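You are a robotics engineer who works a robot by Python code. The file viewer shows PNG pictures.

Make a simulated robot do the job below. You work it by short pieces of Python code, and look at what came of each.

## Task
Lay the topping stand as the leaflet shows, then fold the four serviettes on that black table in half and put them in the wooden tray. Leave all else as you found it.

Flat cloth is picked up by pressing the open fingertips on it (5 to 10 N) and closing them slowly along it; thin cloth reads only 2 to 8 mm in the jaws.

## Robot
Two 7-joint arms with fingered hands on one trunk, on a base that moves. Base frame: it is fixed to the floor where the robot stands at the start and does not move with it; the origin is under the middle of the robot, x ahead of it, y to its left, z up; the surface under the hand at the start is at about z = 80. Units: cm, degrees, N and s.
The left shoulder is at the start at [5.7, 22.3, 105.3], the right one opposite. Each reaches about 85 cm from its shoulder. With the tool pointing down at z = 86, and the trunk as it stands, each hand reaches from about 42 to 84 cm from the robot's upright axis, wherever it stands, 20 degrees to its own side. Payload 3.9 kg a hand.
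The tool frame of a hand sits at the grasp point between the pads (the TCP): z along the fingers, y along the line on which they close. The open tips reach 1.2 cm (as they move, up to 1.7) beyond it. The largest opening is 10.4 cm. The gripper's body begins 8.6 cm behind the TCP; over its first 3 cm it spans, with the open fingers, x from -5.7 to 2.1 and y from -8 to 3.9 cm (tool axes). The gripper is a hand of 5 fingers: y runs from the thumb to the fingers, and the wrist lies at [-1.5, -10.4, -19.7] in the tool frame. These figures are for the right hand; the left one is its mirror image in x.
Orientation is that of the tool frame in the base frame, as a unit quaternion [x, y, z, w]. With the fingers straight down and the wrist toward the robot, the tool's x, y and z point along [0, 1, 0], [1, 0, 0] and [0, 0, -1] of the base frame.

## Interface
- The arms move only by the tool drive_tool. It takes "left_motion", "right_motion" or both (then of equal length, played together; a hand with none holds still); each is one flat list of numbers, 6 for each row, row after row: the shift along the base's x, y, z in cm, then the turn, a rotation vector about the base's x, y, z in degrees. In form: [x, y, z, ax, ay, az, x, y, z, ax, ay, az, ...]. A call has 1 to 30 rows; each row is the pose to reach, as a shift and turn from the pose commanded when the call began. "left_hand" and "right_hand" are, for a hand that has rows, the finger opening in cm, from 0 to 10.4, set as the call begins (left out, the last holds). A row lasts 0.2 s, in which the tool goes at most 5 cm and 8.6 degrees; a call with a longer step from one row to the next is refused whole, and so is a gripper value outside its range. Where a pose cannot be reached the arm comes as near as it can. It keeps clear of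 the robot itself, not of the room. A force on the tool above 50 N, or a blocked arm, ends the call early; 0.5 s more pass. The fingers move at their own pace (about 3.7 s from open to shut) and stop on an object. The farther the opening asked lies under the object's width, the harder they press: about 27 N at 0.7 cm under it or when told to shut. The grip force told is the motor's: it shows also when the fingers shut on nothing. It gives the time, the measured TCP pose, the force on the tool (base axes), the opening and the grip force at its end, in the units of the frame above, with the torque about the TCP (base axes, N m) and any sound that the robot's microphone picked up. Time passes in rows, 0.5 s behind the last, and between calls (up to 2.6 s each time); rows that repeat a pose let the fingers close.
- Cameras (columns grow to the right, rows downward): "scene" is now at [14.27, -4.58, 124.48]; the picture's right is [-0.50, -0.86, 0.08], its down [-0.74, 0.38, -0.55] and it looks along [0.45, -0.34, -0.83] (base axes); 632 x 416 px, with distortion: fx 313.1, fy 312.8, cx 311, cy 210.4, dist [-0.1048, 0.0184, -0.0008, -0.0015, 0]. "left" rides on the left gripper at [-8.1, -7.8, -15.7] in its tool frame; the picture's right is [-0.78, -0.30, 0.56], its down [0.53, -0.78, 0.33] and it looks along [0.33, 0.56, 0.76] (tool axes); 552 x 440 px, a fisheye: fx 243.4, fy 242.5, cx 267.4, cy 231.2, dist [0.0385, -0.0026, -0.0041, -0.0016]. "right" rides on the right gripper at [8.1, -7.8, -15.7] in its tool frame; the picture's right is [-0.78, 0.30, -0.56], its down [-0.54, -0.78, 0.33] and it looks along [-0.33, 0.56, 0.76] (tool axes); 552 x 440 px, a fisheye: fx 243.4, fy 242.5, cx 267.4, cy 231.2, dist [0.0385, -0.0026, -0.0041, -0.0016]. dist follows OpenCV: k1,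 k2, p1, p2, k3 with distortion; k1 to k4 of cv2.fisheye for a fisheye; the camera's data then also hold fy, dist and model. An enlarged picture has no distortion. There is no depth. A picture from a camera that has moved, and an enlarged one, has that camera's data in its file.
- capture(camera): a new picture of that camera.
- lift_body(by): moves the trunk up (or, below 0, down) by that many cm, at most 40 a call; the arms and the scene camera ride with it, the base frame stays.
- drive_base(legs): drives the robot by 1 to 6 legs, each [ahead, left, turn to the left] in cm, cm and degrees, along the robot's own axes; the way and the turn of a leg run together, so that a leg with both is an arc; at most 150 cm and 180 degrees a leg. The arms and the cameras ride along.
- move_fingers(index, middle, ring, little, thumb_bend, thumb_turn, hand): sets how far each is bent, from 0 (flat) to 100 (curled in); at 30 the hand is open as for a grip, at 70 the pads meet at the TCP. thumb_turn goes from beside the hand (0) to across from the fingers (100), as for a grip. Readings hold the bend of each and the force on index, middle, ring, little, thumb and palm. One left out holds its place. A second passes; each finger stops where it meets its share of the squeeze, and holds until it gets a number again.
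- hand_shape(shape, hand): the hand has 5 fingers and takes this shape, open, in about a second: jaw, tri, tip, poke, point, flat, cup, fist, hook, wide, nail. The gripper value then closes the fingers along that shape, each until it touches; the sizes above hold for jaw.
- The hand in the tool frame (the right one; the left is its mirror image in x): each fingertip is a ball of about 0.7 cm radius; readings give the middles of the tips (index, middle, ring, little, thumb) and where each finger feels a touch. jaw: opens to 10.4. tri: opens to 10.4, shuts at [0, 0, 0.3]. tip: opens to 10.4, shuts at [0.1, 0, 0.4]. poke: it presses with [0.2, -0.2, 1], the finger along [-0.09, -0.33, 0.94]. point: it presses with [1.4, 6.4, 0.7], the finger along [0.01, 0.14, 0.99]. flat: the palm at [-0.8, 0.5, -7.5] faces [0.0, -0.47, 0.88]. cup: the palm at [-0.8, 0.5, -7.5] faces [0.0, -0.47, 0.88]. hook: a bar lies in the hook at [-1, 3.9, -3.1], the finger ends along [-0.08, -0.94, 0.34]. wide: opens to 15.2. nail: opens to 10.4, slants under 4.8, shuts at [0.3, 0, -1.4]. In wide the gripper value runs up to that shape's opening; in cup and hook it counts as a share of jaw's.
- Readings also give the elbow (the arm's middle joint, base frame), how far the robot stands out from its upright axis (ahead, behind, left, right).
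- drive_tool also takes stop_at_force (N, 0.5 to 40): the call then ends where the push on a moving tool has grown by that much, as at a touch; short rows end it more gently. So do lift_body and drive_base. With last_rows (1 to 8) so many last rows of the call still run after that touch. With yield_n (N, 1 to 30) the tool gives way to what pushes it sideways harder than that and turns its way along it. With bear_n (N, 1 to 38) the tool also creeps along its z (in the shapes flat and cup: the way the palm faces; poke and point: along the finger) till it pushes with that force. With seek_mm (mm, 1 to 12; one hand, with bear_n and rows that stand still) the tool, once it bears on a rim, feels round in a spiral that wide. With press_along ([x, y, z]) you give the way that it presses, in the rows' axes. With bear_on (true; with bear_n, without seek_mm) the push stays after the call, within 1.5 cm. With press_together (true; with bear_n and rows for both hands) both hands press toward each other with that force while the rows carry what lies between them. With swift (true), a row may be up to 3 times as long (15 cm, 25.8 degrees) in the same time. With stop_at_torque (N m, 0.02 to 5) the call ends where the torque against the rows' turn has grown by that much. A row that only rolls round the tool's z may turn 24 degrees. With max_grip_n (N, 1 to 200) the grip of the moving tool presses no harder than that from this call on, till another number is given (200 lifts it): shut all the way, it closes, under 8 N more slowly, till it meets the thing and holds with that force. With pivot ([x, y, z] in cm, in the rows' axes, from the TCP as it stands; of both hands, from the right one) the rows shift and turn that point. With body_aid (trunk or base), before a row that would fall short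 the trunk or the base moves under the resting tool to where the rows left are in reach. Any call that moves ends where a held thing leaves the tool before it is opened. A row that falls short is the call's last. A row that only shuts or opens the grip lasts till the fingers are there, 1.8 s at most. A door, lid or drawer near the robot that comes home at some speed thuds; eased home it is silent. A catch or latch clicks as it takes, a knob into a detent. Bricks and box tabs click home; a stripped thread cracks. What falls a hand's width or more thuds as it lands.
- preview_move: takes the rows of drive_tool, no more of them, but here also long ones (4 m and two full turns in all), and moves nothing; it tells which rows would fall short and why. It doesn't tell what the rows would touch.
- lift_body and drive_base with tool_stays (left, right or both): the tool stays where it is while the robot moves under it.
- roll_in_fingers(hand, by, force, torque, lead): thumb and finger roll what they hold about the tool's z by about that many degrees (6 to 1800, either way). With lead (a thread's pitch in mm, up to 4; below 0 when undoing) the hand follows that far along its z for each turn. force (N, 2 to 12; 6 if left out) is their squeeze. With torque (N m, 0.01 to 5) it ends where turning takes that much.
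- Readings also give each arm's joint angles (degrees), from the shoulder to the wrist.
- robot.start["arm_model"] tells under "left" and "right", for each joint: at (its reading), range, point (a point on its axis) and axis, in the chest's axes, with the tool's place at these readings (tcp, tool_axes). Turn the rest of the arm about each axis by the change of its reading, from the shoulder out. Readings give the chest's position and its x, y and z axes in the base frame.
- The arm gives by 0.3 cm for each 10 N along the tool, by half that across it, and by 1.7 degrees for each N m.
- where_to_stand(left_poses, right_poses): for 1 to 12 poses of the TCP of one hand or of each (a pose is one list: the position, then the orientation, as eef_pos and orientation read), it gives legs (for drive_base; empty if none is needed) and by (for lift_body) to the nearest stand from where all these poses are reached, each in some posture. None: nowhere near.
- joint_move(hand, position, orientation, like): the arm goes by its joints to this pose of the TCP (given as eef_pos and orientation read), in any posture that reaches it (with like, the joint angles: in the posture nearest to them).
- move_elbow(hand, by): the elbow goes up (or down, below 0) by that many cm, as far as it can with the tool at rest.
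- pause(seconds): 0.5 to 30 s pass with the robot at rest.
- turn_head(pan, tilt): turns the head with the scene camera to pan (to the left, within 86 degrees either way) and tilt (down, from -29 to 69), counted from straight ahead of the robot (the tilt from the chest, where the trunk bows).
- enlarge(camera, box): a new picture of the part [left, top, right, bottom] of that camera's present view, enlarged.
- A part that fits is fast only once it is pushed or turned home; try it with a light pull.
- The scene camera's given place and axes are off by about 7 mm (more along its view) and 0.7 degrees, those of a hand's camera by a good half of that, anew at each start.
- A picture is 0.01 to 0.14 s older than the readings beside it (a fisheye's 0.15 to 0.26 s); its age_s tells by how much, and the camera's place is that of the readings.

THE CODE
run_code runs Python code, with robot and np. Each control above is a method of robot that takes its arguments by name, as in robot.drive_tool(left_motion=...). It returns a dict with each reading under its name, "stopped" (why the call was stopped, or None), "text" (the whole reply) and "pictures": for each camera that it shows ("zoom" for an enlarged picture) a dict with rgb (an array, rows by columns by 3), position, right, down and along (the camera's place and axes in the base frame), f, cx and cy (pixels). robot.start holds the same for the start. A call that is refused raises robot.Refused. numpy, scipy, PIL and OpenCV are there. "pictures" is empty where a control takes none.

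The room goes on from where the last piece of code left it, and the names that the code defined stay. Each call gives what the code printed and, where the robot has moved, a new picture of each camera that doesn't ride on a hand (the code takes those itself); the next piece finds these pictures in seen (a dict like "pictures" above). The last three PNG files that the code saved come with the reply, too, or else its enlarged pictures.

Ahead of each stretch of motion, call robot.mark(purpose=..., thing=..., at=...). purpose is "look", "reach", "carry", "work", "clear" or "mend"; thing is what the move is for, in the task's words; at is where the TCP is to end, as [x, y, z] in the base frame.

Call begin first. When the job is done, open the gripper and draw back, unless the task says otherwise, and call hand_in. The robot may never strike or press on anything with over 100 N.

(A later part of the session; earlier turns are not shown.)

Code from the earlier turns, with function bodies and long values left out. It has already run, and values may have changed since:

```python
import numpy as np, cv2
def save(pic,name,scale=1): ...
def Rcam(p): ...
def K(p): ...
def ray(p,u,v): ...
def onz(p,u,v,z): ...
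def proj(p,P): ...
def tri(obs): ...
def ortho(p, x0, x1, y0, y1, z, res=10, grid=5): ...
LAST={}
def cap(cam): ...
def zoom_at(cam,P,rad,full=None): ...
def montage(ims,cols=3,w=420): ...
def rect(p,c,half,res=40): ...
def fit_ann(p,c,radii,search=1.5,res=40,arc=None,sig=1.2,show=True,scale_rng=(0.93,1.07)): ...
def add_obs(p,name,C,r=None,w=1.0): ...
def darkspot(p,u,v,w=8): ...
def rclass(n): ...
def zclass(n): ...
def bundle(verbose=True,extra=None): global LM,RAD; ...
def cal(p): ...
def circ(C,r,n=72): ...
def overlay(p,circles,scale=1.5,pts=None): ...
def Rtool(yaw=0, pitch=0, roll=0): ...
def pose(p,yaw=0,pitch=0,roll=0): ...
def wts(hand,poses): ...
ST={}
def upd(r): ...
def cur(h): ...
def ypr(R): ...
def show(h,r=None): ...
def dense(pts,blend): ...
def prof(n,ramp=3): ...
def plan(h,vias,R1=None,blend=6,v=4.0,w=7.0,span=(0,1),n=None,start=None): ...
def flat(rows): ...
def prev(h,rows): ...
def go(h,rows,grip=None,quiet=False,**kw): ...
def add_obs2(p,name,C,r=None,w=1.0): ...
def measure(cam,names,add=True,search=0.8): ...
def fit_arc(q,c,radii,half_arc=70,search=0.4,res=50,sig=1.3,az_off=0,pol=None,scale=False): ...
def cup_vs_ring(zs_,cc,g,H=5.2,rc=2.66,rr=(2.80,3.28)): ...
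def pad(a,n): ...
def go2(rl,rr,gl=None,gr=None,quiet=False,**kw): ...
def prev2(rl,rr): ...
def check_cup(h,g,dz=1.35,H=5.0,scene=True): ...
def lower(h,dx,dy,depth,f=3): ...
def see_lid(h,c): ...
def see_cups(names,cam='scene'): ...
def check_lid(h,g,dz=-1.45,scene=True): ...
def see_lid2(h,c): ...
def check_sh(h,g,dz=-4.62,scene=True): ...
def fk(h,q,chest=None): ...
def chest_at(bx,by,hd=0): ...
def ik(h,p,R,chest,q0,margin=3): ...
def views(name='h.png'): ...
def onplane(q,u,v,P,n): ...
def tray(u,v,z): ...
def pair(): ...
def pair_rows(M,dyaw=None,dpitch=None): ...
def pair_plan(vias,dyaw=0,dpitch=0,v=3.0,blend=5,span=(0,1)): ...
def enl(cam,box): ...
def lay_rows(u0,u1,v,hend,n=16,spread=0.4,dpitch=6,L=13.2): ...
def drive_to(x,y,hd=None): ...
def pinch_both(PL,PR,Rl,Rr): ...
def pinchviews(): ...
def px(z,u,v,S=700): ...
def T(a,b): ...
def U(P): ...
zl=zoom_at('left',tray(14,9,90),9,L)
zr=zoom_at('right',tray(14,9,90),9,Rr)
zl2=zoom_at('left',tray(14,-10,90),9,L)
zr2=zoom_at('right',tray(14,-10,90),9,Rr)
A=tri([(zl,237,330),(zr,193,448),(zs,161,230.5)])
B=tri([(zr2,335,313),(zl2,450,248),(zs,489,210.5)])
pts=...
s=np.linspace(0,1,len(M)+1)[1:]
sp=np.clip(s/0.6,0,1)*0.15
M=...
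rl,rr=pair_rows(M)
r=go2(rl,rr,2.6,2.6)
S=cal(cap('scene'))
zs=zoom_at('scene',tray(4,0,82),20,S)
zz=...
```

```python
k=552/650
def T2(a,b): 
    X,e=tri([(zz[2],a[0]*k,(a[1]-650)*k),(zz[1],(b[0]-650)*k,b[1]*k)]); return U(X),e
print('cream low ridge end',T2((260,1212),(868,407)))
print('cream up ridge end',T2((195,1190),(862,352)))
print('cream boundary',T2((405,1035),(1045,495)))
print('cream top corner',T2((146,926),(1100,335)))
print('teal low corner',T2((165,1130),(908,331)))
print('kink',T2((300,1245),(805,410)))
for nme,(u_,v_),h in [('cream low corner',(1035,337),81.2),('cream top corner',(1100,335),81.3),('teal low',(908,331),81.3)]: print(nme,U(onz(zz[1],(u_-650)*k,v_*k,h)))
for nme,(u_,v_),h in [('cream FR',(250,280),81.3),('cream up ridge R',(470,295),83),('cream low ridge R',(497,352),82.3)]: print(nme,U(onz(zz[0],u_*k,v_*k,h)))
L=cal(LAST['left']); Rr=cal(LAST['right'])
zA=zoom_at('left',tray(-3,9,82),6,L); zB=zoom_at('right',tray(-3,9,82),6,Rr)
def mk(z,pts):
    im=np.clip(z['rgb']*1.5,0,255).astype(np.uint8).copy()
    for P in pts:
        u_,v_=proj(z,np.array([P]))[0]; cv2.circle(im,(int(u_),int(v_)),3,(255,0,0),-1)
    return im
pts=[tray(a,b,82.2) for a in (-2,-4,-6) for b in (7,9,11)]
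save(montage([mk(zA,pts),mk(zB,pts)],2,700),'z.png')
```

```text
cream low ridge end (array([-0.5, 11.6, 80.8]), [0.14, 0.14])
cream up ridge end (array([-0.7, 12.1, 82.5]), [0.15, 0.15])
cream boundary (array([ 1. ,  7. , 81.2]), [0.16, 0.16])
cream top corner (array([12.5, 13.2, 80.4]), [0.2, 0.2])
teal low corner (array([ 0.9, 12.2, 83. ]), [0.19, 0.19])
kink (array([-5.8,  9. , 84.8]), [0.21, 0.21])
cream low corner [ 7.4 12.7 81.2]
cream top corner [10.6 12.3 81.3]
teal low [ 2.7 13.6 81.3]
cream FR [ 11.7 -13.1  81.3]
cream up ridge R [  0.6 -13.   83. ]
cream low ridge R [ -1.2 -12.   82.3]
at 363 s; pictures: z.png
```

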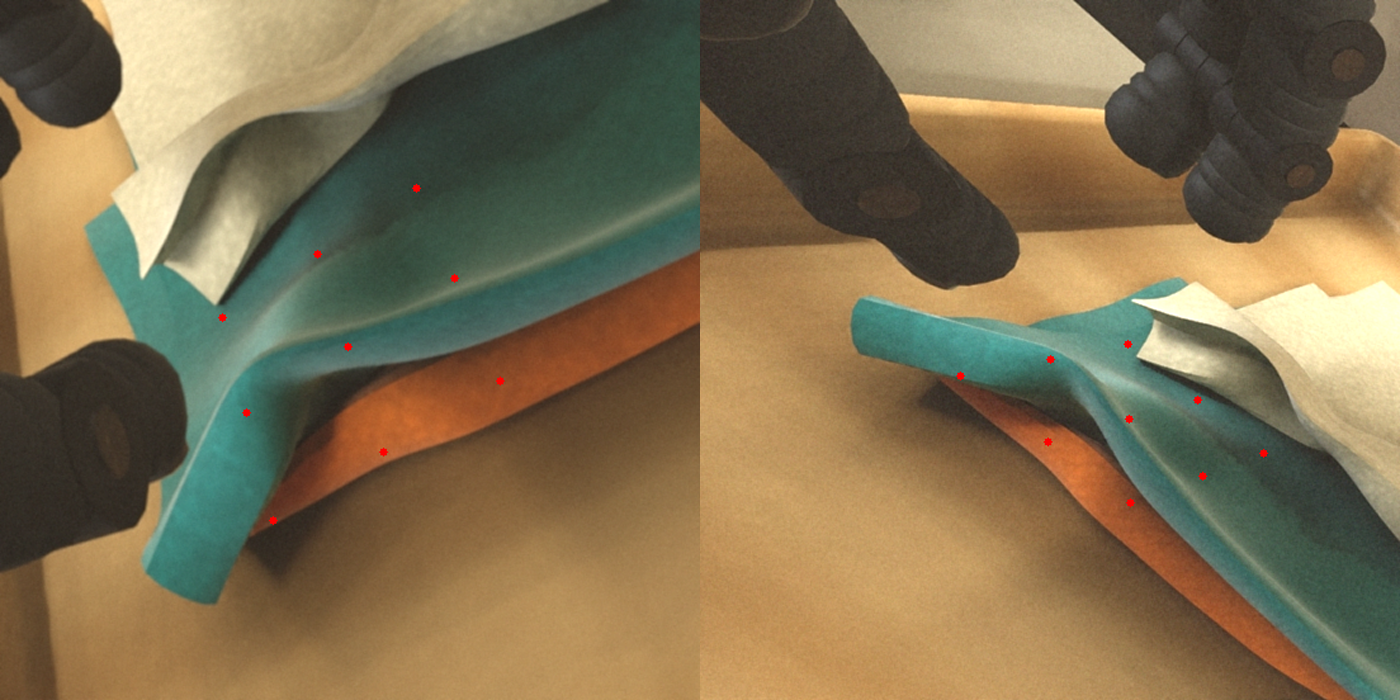

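```python
z1=zoom_at('right',tray(7,12.5,81.3),6,Rr); z2=zoom_at('left',tray(7,12.5,81.3),6,L)
z3=zoom_at('left',tray(7,-12.5,81.3),6,L); z4=zoom_at('right',tray(7,-12.5,81.3),6,Rr)
def enh(z,g=1.3):
    im=z['rgb'].astype(np.float32); bl=cv2.GaussianBlur(im,(0,0),1.2); bb=cv2.GaussianBlur(im,(0,0),12)
    return np.clip((bl+1.5*(bl-bb))*g,0,255).astype(np.uint8)
save(montage([enh(z,1.1) for z in (z1,z2,z3,z4)],2,650),'z.png')
print([z['rgb'].shape for z in (z1,z2,z3,z4)])
```

```text
[(552, 552, 3), (552, 552, 3), (552, 552, 3), (552, 552, 3)]
at 363 s; pictures: z.png
```

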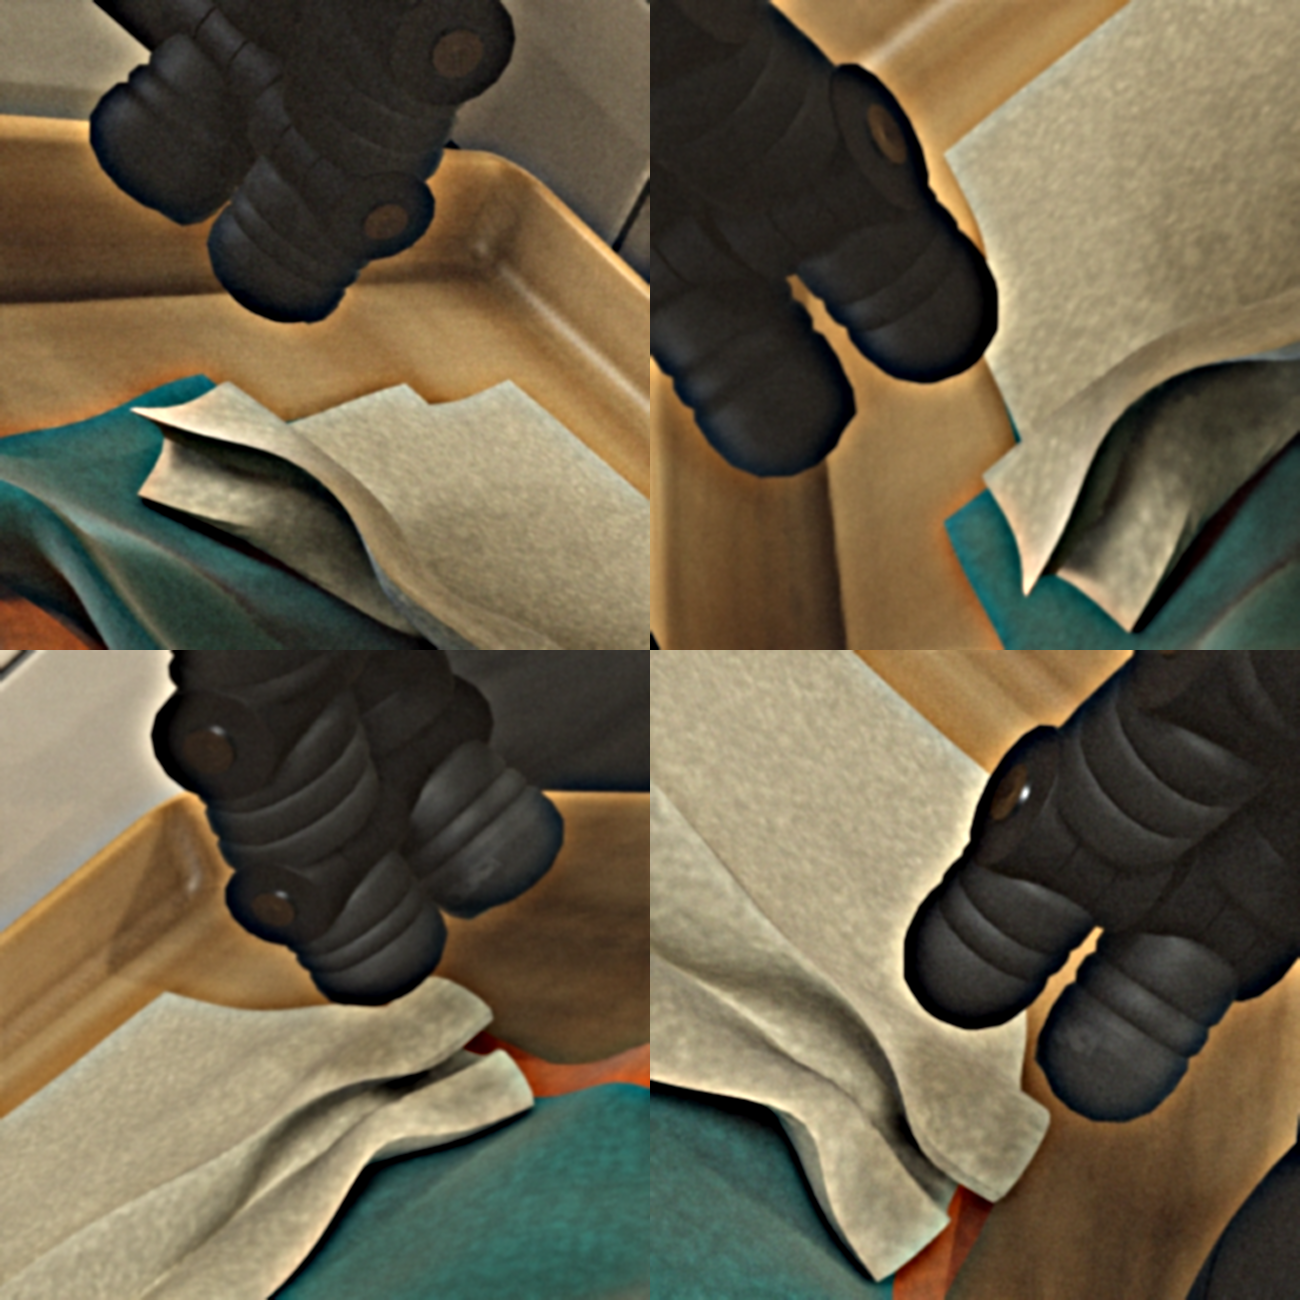

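```python
robot.mark(purpose='mend',thing='teal serviette',at=[round(float(x),1) for x in tray(-4.8,7.6,83.1)])
rows=plan('left',[tray(-2.0,8.6,86.5),tray(-1.8,7.6,84.2),tray(-1.8,7.6,83.2)],None,v=1.6,blend=2)
r=prev('left',rows); assert 'every row is in reach' in r['text']
rows=np.vstack([rows,rows[-1:],rows[-1:]])
r=go('left',rows,grip=0.3,max_grip_n=3)
print(ST['left_fingertips'],r.get('left_mean force'))
def look(name='z.png'):
    global L,Rr,zz
    L=cal(cap('left')); Rr=cal(cap('right'))
    zz=[zoom_at('left',tray(0,9,82),9,L),zoom_at('right',tray(2,9,82),10,Rr)]
    save(np.clip(montage(zz,2,700)*1.4,0,255).astype(np.uint8),name)
look()
```

```text
preview left 9 every row is in reach
left fingertips at the last pose, as now bent (base frame): [[81.0, -49.1, 83.6], [81.0, -47.4, 83.7], [76.1, -45.9, 88.1], [75.7, -44.7, 88.7], [77.1, -48.2, 82.0]]
t 365.2 stopped: None base [16.04, -64.86, 0.4] chest [18.11, -64.61, 106.26]
  left [ 78.88 -48.24  83.16] ypr [ 0.01 22.51  1.32] F [0.3, 0.5, 0.3] w 0.14 grip 0.1 ff [0.0, 0.0, 0.0, 0.0, 0.0, 0.0] q [86.8, 43.4, -88.9, 106.7, 20.8, -65.4, 78.7]
  >> ["left joints allow a turn about the tool's z of: [50.0, -120.0]"]
[[-0.75, 0.85, 0.42], [0.88, 0.8, 0.38], [2.47, -0.7, -5.48], [3.57, -0.81, -6.18], [0.08, -0.97, 0.33]] [0.36, 0.49, 0.17]
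at 365 s; pictures: scene, z.png
```

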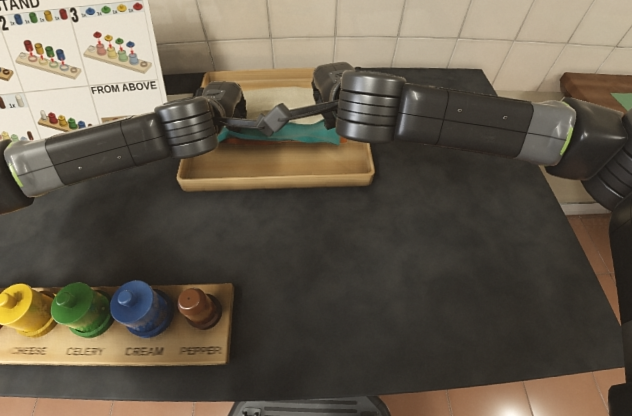

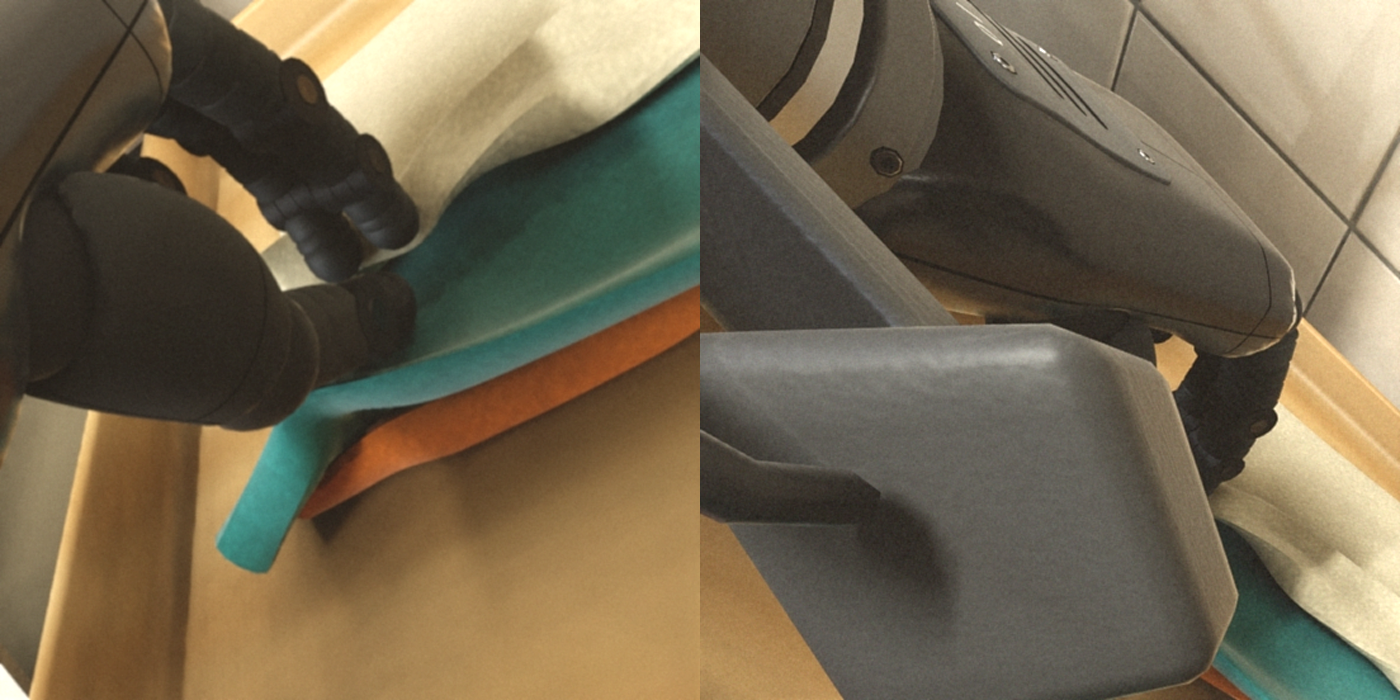

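```python
p,_=cur('left')
pts=[(-1.8,83.0),(-1.9,82.92),(-2.3,82.9),(-2.8,82.9),(-3.3,82.9),(-3.3,82.9),(-3.3,82.9)]
rl=np.array([np.r_[tray(a,7.6,b)-p,0,0,0] for a,b in pts])
rr=plan('right',[cur('right')[0]+np.array([1.5,-4,-1.0])],None,n=len(rl))
r=prev2(rl,rr); assert 'every row is in reach' in r['text']
r=go2(rl,rr); print(r.get('left_mean force'))
look()
```

```text
preview 7 every row is in reach
left fingertips at the last pose, as now bent (base frame): [[78.2, -49.2, 82.8], [78.3, -47.5, 82.9], [74.6, -46.0, 87.8], [74.2, -44.9, 88.4], [76.5, -48.3, 82.3]]
right fingertips at the last pose, as now bent (base frame): [[78.6, -68.5, 88.2], [79.0, -70.2, 88.3], [74.7, -72.5, 92.8], [74.5, -73.6, 93.4], [75.0, -70.2, 86.8]]
t 367.1 stopped: None base [16.04, -64.86, 0.4] chest [18.08, -64.63, 106.33]
  left [ 77.36 -48.37  82.91] ypr [ 0.01 22.51  1.32] F [0.3, 0.5, 0.3] w 0.14 grip 0.1 ff [0.0, 0.1, 0.0, 0.1, 0.0, 0.0] q [85.7, 44.5, -88.8, 109.9, 19.4, -67.3, 79.9]
  right [ 76.84 -69.75  87.85] ypr [12.46 21.47 -3.2 ] F [0.1, -0.5, -0.1] w 2.59 grip 0.1 ff [0.1, 0.1, 0.0, 0.0, 0.0, 0.0] q [94.6, 32.8, -90.2, 107.5, 29.1, -67.8, 73.6]
  >> ["left joints allow a turn about the tool's z of: [50.0, -110.0]", "right joints allow a turn about the tool's z of: [120.0, -50.0]"]
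None
at 367 s; pictures: scene, z.png
```

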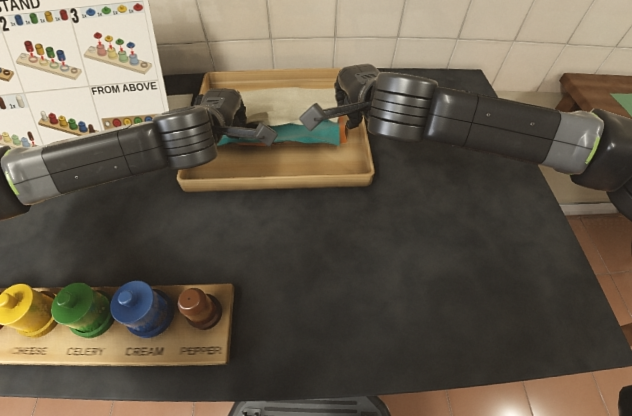

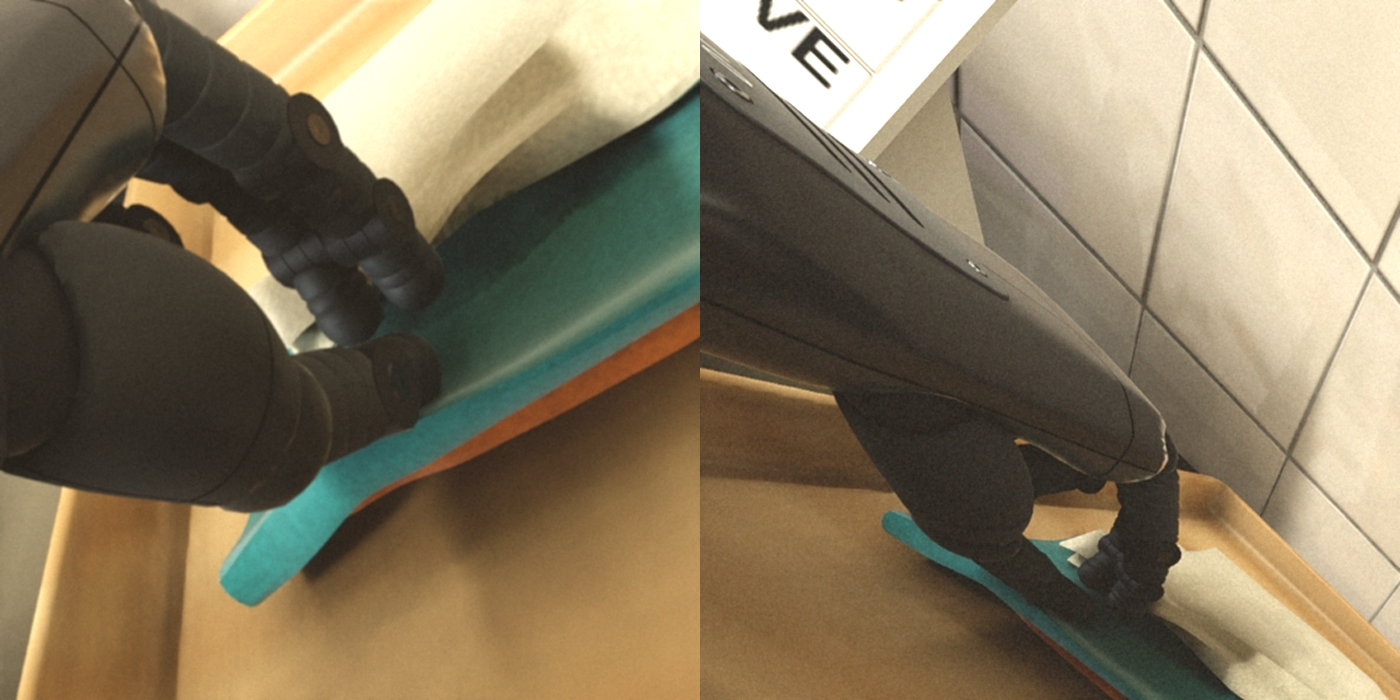

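```python
S=cal(cap('scene'))
za=zoom_at('right',tray(5,12.5,81.5),6,Rr); zb=zoom_at('scene',tray(2,12,81.5),9,S)
def mk(z,pts,g=1.4):
    im=np.clip(z['rgb']*g,0,255).astype(np.uint8).copy()
    for P in pts:
        u_,v_=proj(z,np.array([P]))[0]; cv2.circle(im,(int(u_),int(v_)),2,(255,0,0),-1)
    return im
pts=[tray(2.7,13.6,81.3),tray(7.4,12.7,81.2),tray(10.6,12.3,81.3)]
save(montage([mk(za,pts),mk(zb,pts)],2,700),'z.png')
```

```text
at 367 s; pictures: z.png
```

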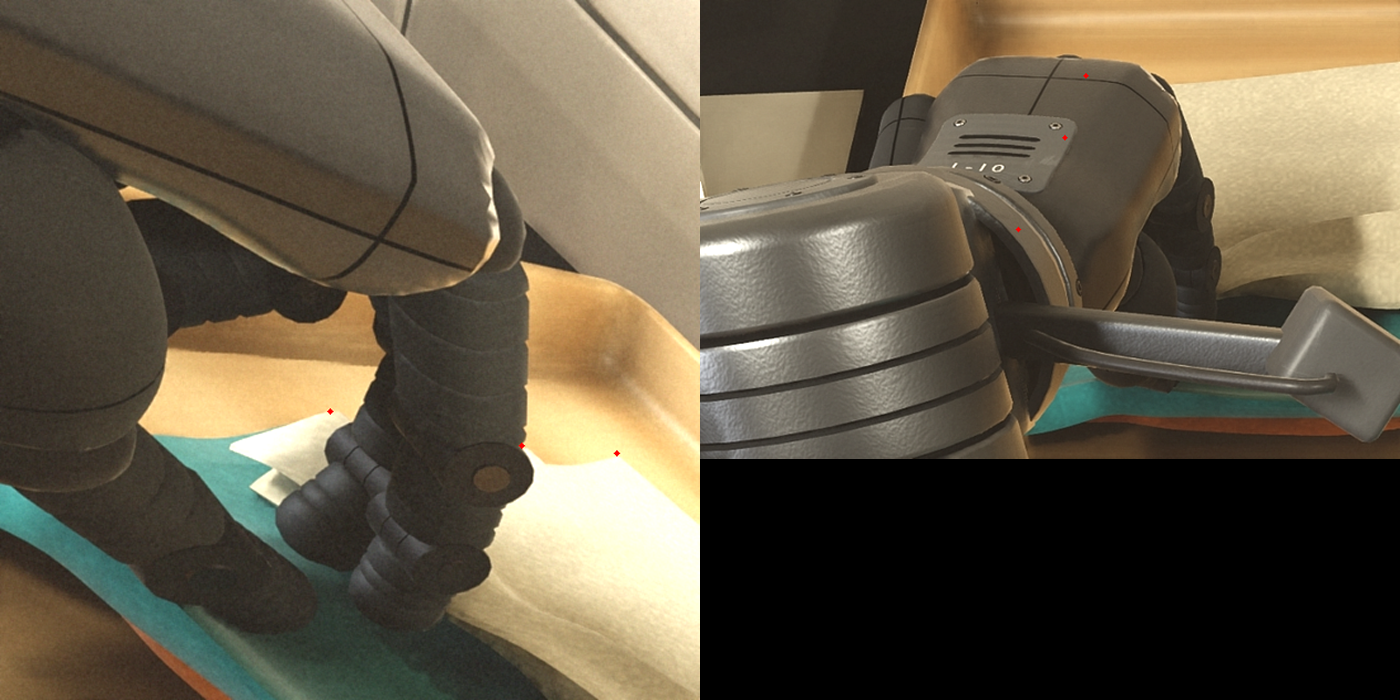

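```python
p,_=cur('left')
pts=[(-3.3,82.75),(-3.35,82.62),(-3.35,82.62),(-3.35,82.62)]
rl=np.array([np.r_[tray(a,7.6,b)-p,0,0,0] for a,b in pts])
r=go('left',rl); print(r.get('left_mean force'))
```

```text
t 367.9 stopped: None base [16.04, -64.86, 0.4] chest [18.08, -64.63, 106.33]
  left [ 77.34 -48.42  82.63] ypr [ 0.01 22.51  1.32] F [0.5, 0.7, 0.3] w 0.14 grip 0.1 ff [0.0, 0.0, 0.0, 0.0, 0.0, 0.0] q [85.4, 44.4, -88.9, 109.8, 19.0, -67.2, 80.1]
  >> ["left joints allow a turn about the tool's z of: [50.0, -110.0]"]
[0.42, 0.59, 0.31]
at 368 s; pictures: scene
```

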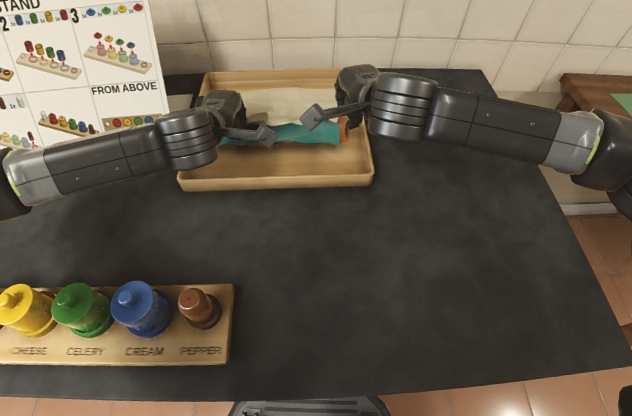

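```python
r=go('left',np.array([[0,0,-0.08*i,0,0,0] for i in range(1,7)]),stop_at_force=0.7)
r=go('left',np.zeros((2,6))); print(r.get('left_mean force'))
look()
```

```text
t 369.1 stopped: stopped in row 3 (left hand): the force on the tool changed by as much as was asked; the commanded pose now lies on the row's line, as far along as the tool got base [16.04, -64.86, 0.4] chest [18.08, -64.63, 106.33]
  left [ 77.31 -48.37  82.59] ypr [-0.08 22.41  1.25] F [0.6, 0.7, 0.3] w 0.2 grip 0.0 ff [0.1, 0.0, 0.0, 0.0, 0.0, 0.0] q [85.3, 44.5, -88.8, 109.8, 19.0, -67.1, 80.1]
  >> ["left joints allow a turn about the tool's z of: [50.0, -110.0]", "stopped in row 3 (left hand): the force on the tool changed by as much as was asked; the commanded pose now lies on the row's line, as far along as the tool got"]
t 369.6 stopped: None base [16.04, -64.86, 0.4] chest [18.08, -64.63, 106.33]
  left [ 77.32 -48.36  82.6 ] ypr [ 0.01 22.51  1.32] F [0.6, 0.6, 0.3] w 0.22 grip 0.0 ff [0.1, 0.0, 0.0, 0.0, 0.0, 0.0] q [85.3, 44.5, -88.8, 109.8, 19.0, -67.1, 80.1]
  >> ["left joints allow a turn about the tool's z of: [50.0, -110.0]"]
[0.62, 0.72, 0.27]
at 370 s; pictures: scene, z.png
```

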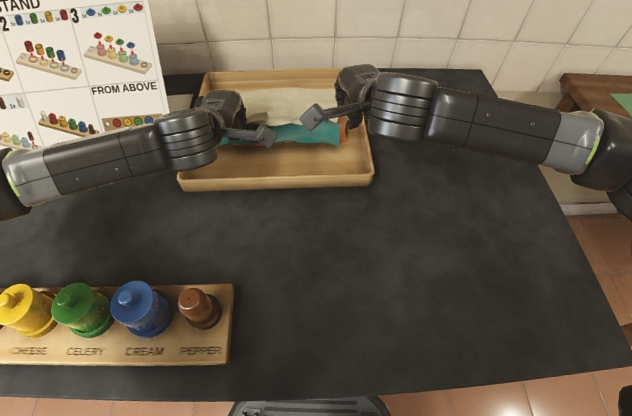

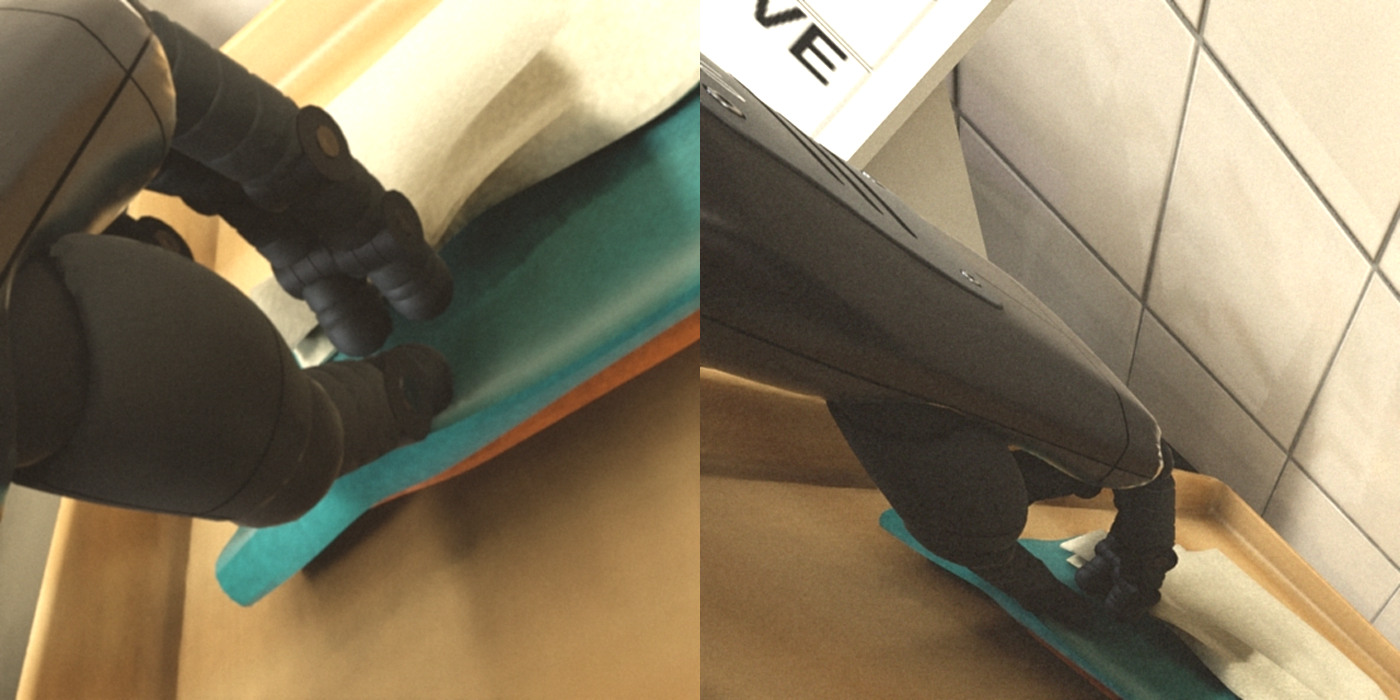

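```python
p,_=cur('left')
pts=[(-3.4,82.5),(-3.7,82.47),(-4.1,82.46),(-4.5,82.46),(-4.9,82.45),(-5.2,82.45),(-5.35,82.45),(-5.4,82.5),(-5.4,83.2),(-5.6,84.5),(-6.2,86),(-7,87.5),(-7.4,88.3)]
rl=np.array([np.r_[tray(a,7.6+max(0,b-83)*0.25,b)-p,0,0,0] for a,b in pts])
r=prev('left',rl); assert 'every row is in reach' in r['text']
r=go('left',rl)
look()
za=zoom_at('right',tray(3,12.5,81.5),7,Rr); zb=zoom_at('left',tray(2,12,81.5),7,L)
pts=[tray(2.7,13.6,81.3),tray(7.4,12.7,81.2),tray(10.6,12.3,81.3)]
save(montage([mk(za,pts),mk(zb,pts)],2,700),'y.png')
```

```text
preview left 13 every row is in reach
left fingertips at the last pose, as now bent (base frame): [[74.0, -48.1, 88.2], [74.1, -46.4, 88.3], [70.4, -45.0, 93.1], [70.0, -43.9, 93.8], [72.3, -47.3, 87.6]]
t 372.6 stopped: None base [16.04, -64.86, 0.4] chest [18.07, -64.62, 106.28]
  left [ 73.13 -47.36  88.33] ypr [ 0.01 22.51  1.32] F [0.4, 0.4, 0.2] w 0.04 grip 0.0 ff [0.0, 0.1, 0.0, 0.0, 0.1, 0.0] q [90.5, 50.1, -85.7, 121.4, 26.0, -74.5, 78.0]
  >> ["left joints allow a turn about the tool's z of: [230.0, -100.0]"]
at 373 s; pictures: scene, z.png, y.png
```

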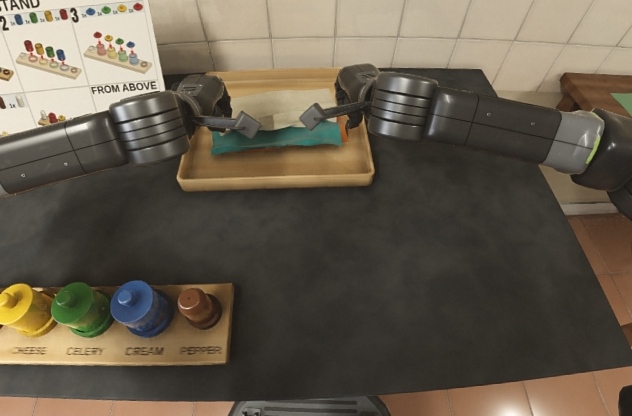

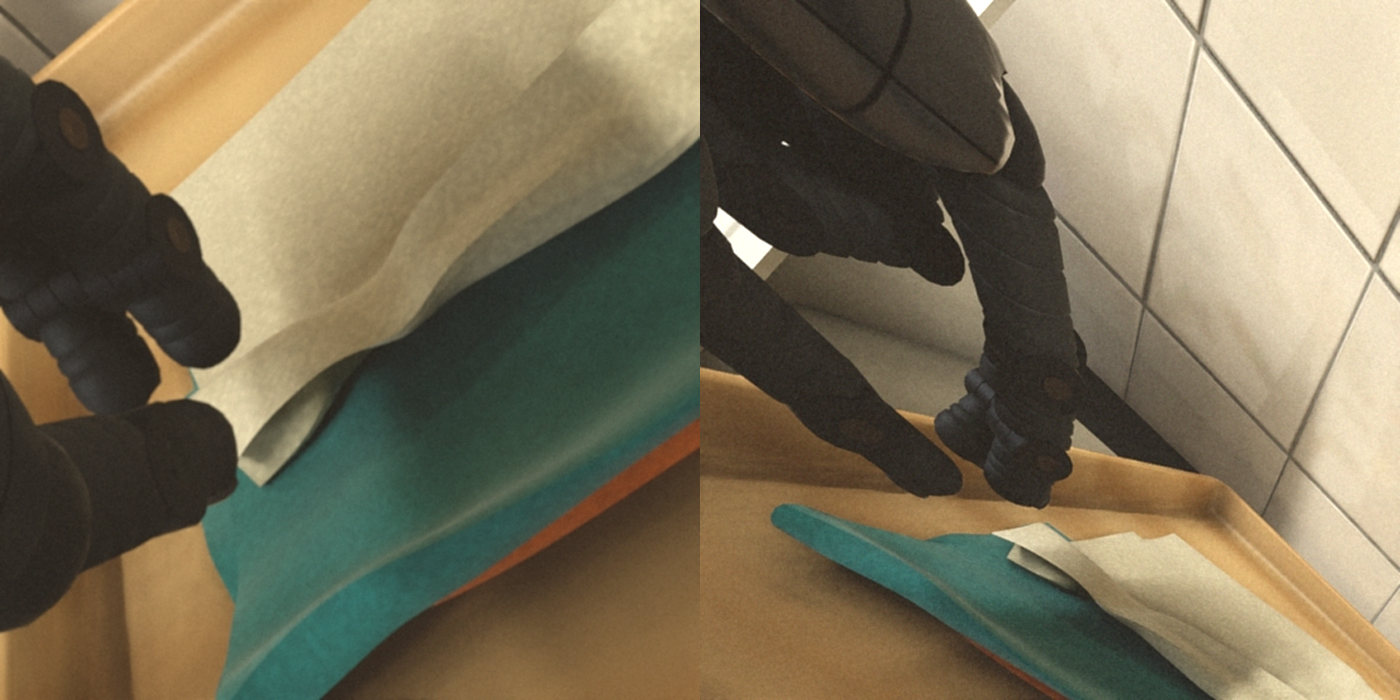

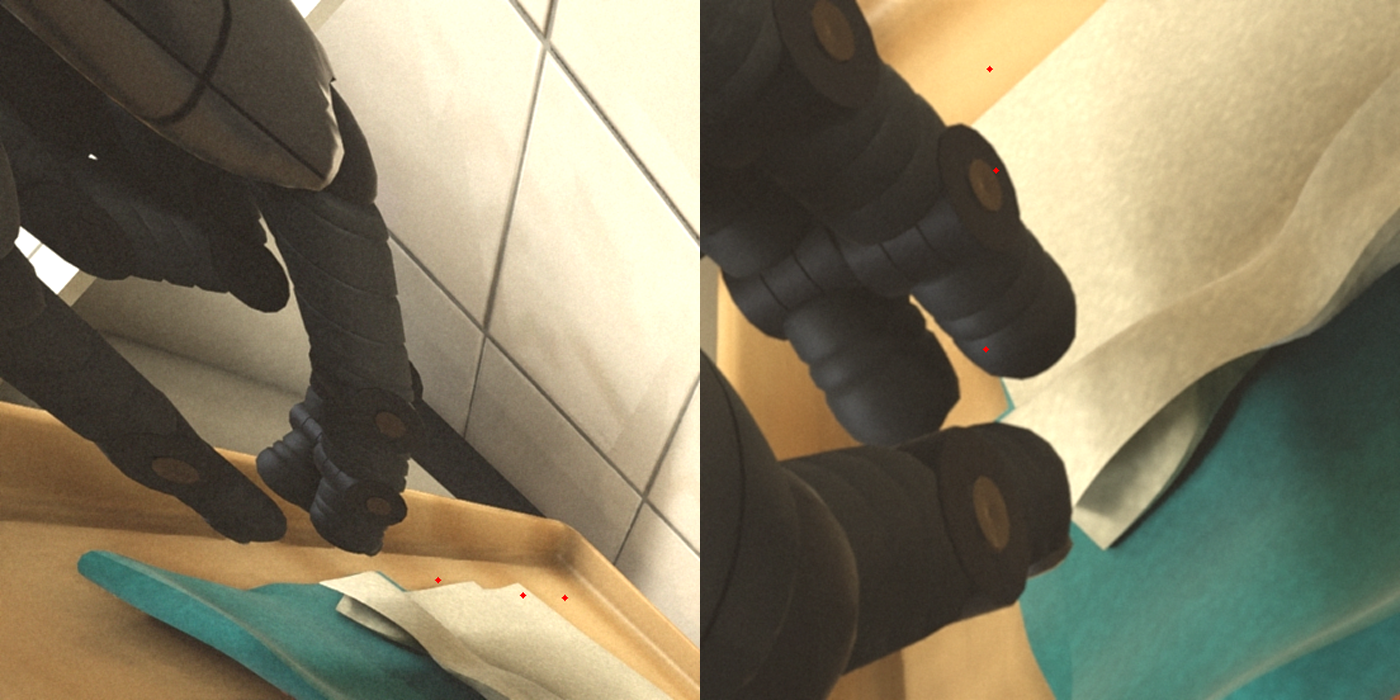

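```python
Rl=Rtool(1.5-3.5,1.0,0); Rr_=Rtool(1.5+3.5,1.0,0)
PL=np.array([70.5,-42.0,98.5]); PR=np.array([71.0,-61.7,98.5])
rl=plan('left',[PL],Rl,v=3.0); rr=plan('right',[PR],Rr_,v=3.0); n=max(len(rl),len(rr))
rl=plan('left',[PL],Rl,n=n); rr=plan('right',[PR],Rr_,n=n)
r=prev2(rl,rr); assert 'every row is in reach' in r['text']
robot.mark(purpose='reach',thing='purple serviette',at=[70.5,25.3,81.2])
r=go2(rl,rr,3.4,3.4,max_grip_n=12)
S=cal(cap('scene')); zt=zoom_at('scene',tray(0,0,82),17,S); save(np.clip(zt['rgb']*1.25,0,255).astype(np.uint8),'s.png',2)
L=cal(cap('left')); Rr=cal(cap('right'))
zz=[zoom_at('left',tray(2,11,82),9,L),zoom_at('right',tray(2,11,82),9,Rr),zoom_at('left',tray(2,-11,82),9,L),zoom_at('right',tray(2,-11,82),9,Rr)]
save(np.clip(montage(zz,2,650)*1.25,0,255).astype(np.uint8),'z.png')
```

```text
preview 8 every row is in reach
left fingertips at the last pose, as now bent (base frame): [[71.3, -42.8, 98.1], [71.4, -41.1, 98.1], [69.8, -39.5, 103.9], [69.7, -38.4, 104.6], [69.6, -42.0, 98.0]]
right fingertips at the last pose, as now bent (base frame): [[72.9, -60.7, 98.1], [73.1, -62.4, 98.1], [70.4, -64.3, 104.0], [70.3, -65.4, 104.6], [68.9, -61.9, 98.2]]
t 374.7 stopped: None base [16.04, -64.86, 0.4] chest [18.03, -64.54, 106.42]
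  left [ 70.57 -41.97  98.47] ypr [-2.19  1.13  0.35] F [0.3, 0.1, 0.0] w 3.04 grip 0.1 ff [0.0, 0.0, 0.0, 0.1, 0.0, 0.0] q [106.6, 53.4, -76.7, 108.9, 70.0, -83.7, 52.0]
  right [ 71.01 -61.65  98.52] ypr [ 4.94  1.21 -0.13] F [0.2, -0.5, 0.1] w 3.28 grip 0.1 ff [0.1, 0.1, 0.0, 0.1, 0.0, 0.1] q [108.2, 14.4, -79.3, 93.4, 62.8, -91.5, 71.6]
  >> ["left joints allow a turn about the tool's z of: [150.0, -150.0]", "right joints allow a turn about the tool's z of: [90.0, -140.0]"]
at 375 s; pictures: scene, s.png, z.png
```

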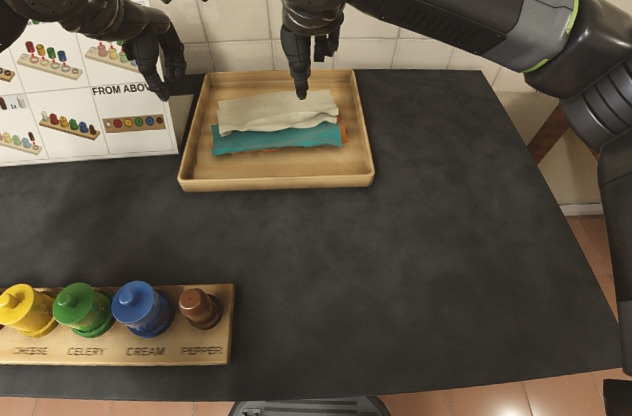

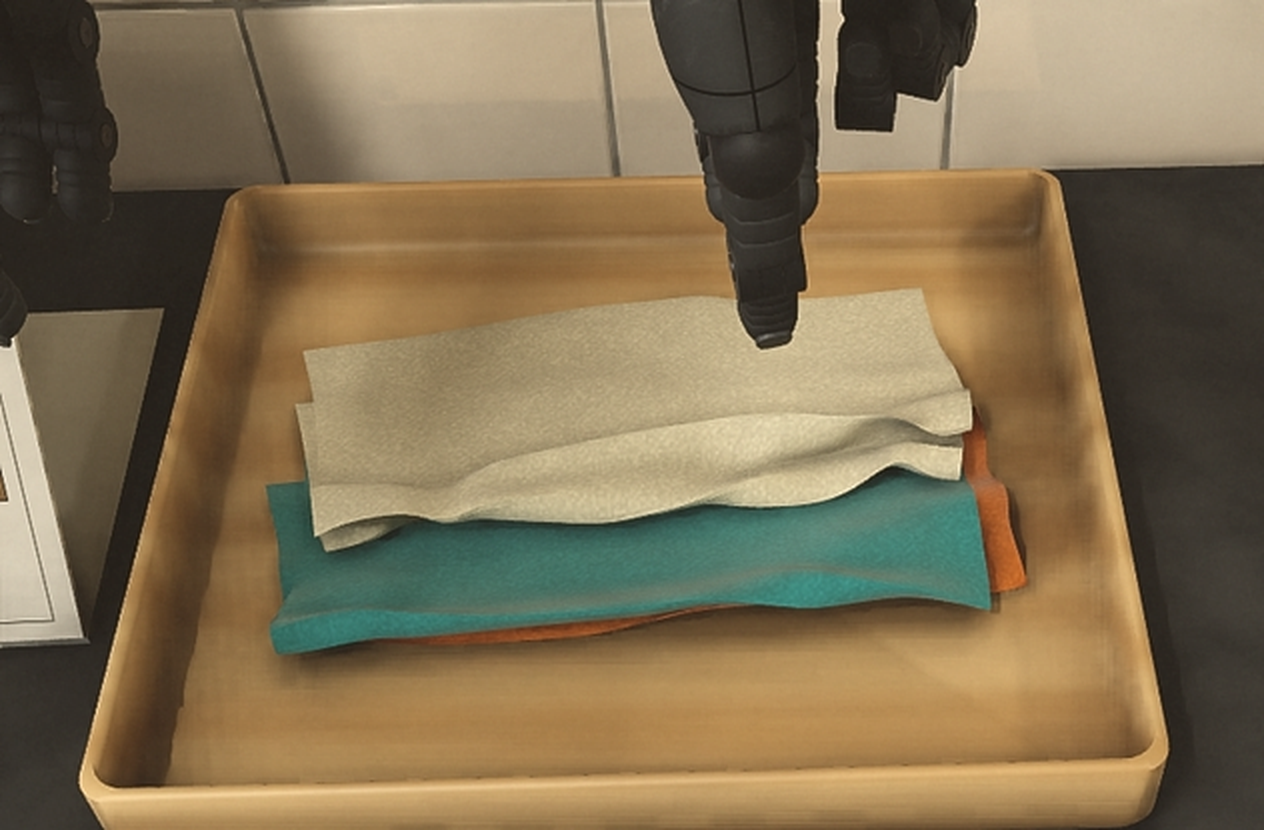

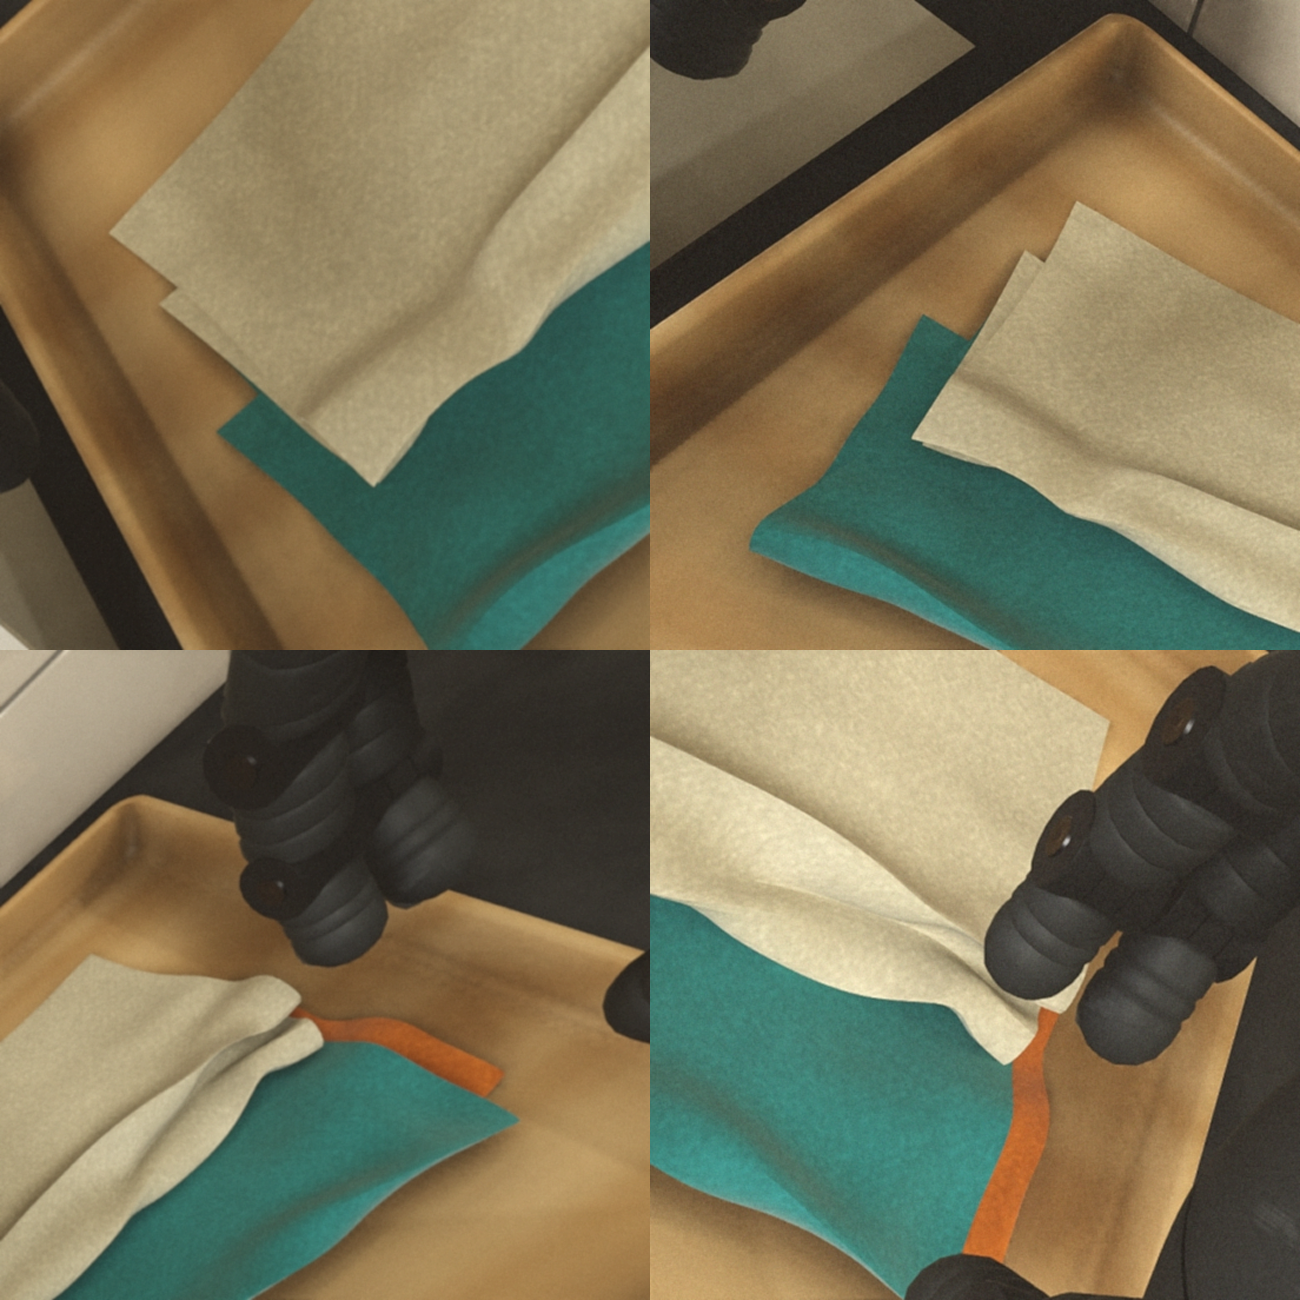

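```python
k=552/650
def T3(a,b,c=None):
    o=[(zz[0],a[0]*k,a[1]*k),(zz[1],(b[0]-650)*k,b[1]*k)]
    if c: o.append((zt,c[0]/2,c[1]/2))
    X,e=tri(o); return U(X),e
print('cream top FL',T3((110,233),(1077,202),(304,351)))
print('cream low FL',T3((160,303),(1025,251),(296,404)))
print('teal low FL',T3((217,432),(923,316),(267,485)))
print('cream lip L',T3((374,487),(912,438),(315,537)))
for nme,(u_,v_),h in [('cream top FL',(304,351),81.1),('cream low FL',(296,404),81.2),('teal low',(267,485),81.1),('teal crease L',(275,655),81.3),('cream FR',(920,290),81.1),('cream ridge R',(970,430),82.6),('cream ridge R2',(962,478),82),('cream mid far',(640,301),81.1),('cream mid near',(640,520),81.8),('teal crease R',(990,610),81.3)]:
    print(nme,U(onz(zt,u_/2,v_/2,h)))
```

```text
cream top FL (array([10.7, 14.9, 78.8]), [0.27, 0.19, 0.08])
cream low FL (array([ 6.9, 14.7, 79.1]), [0.27, 0.21, 0.06])
teal low FL (array([ 1.8, 15.2, 79.3]), [0.2, 0.21, 0.08])
cream lip L (array([-3.5, 12. , 81.5]), [0.16, 0.15, 0.03])
cream top FL [ 7.5 13.9 81.1]
cream low FL [ 4.2 13.8 81.2]
teal low [-0.2 14.3 81.1]
teal crease L [-9.  12.7 81.3]
cream FR [ 10.4 -10.8  81.1]
cream ridge R [  0.  -11.9  82.6]
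cream ridge R2 [ -1.9 -11.5  82. ]
cream mid far [10.1  0.7 81.1]
cream mid near [-3.4  0.3 81.8]
teal crease R [ -7.8 -12.   81.3]
at 375 s; pictures: none, as the robot has not moved
```

```python
for z_,a,b,off in [(zz[0],(110,233),(160,303),0),(zz[1],(1077,202),(1025,251),650)]:
    for h2 in (81.1,81.4):
        A=onz(z_,(a[0]-off)*k,a[1]*k,81.1); B=onz(z_,(b[0]-off)*k,b[1]*k,h2); print(U(A),U(B),round(float(np.linalg.norm(A-B)),2))
print(U(zz[0]['position']),U(zz[1]['position']))
ims=[ortho(q,66,96,-72,-38,81.3,res=19,grid=0) for q in (L,Rr)]
save(np.clip(np.hstack(ims)*1.3,0,255).astype(np.uint8),'o.png')
```

```text
[ 9.  14.3 81.1] [ 5.7 14.1 81.1] 3.33
[ 9.  14.3 81.1] [ 5.5 14.1 81.4] 3.57
[ 8.5 14.2 81.1] [ 5.2 14.1 81.1] 3.33
[ 8.5 14.2 81.1] [ 5.  14.  81.4] 3.57
[-18.6   7.2 114. ] [-18.8   2.9 113.9]
at 375 s; pictures: o.png
```

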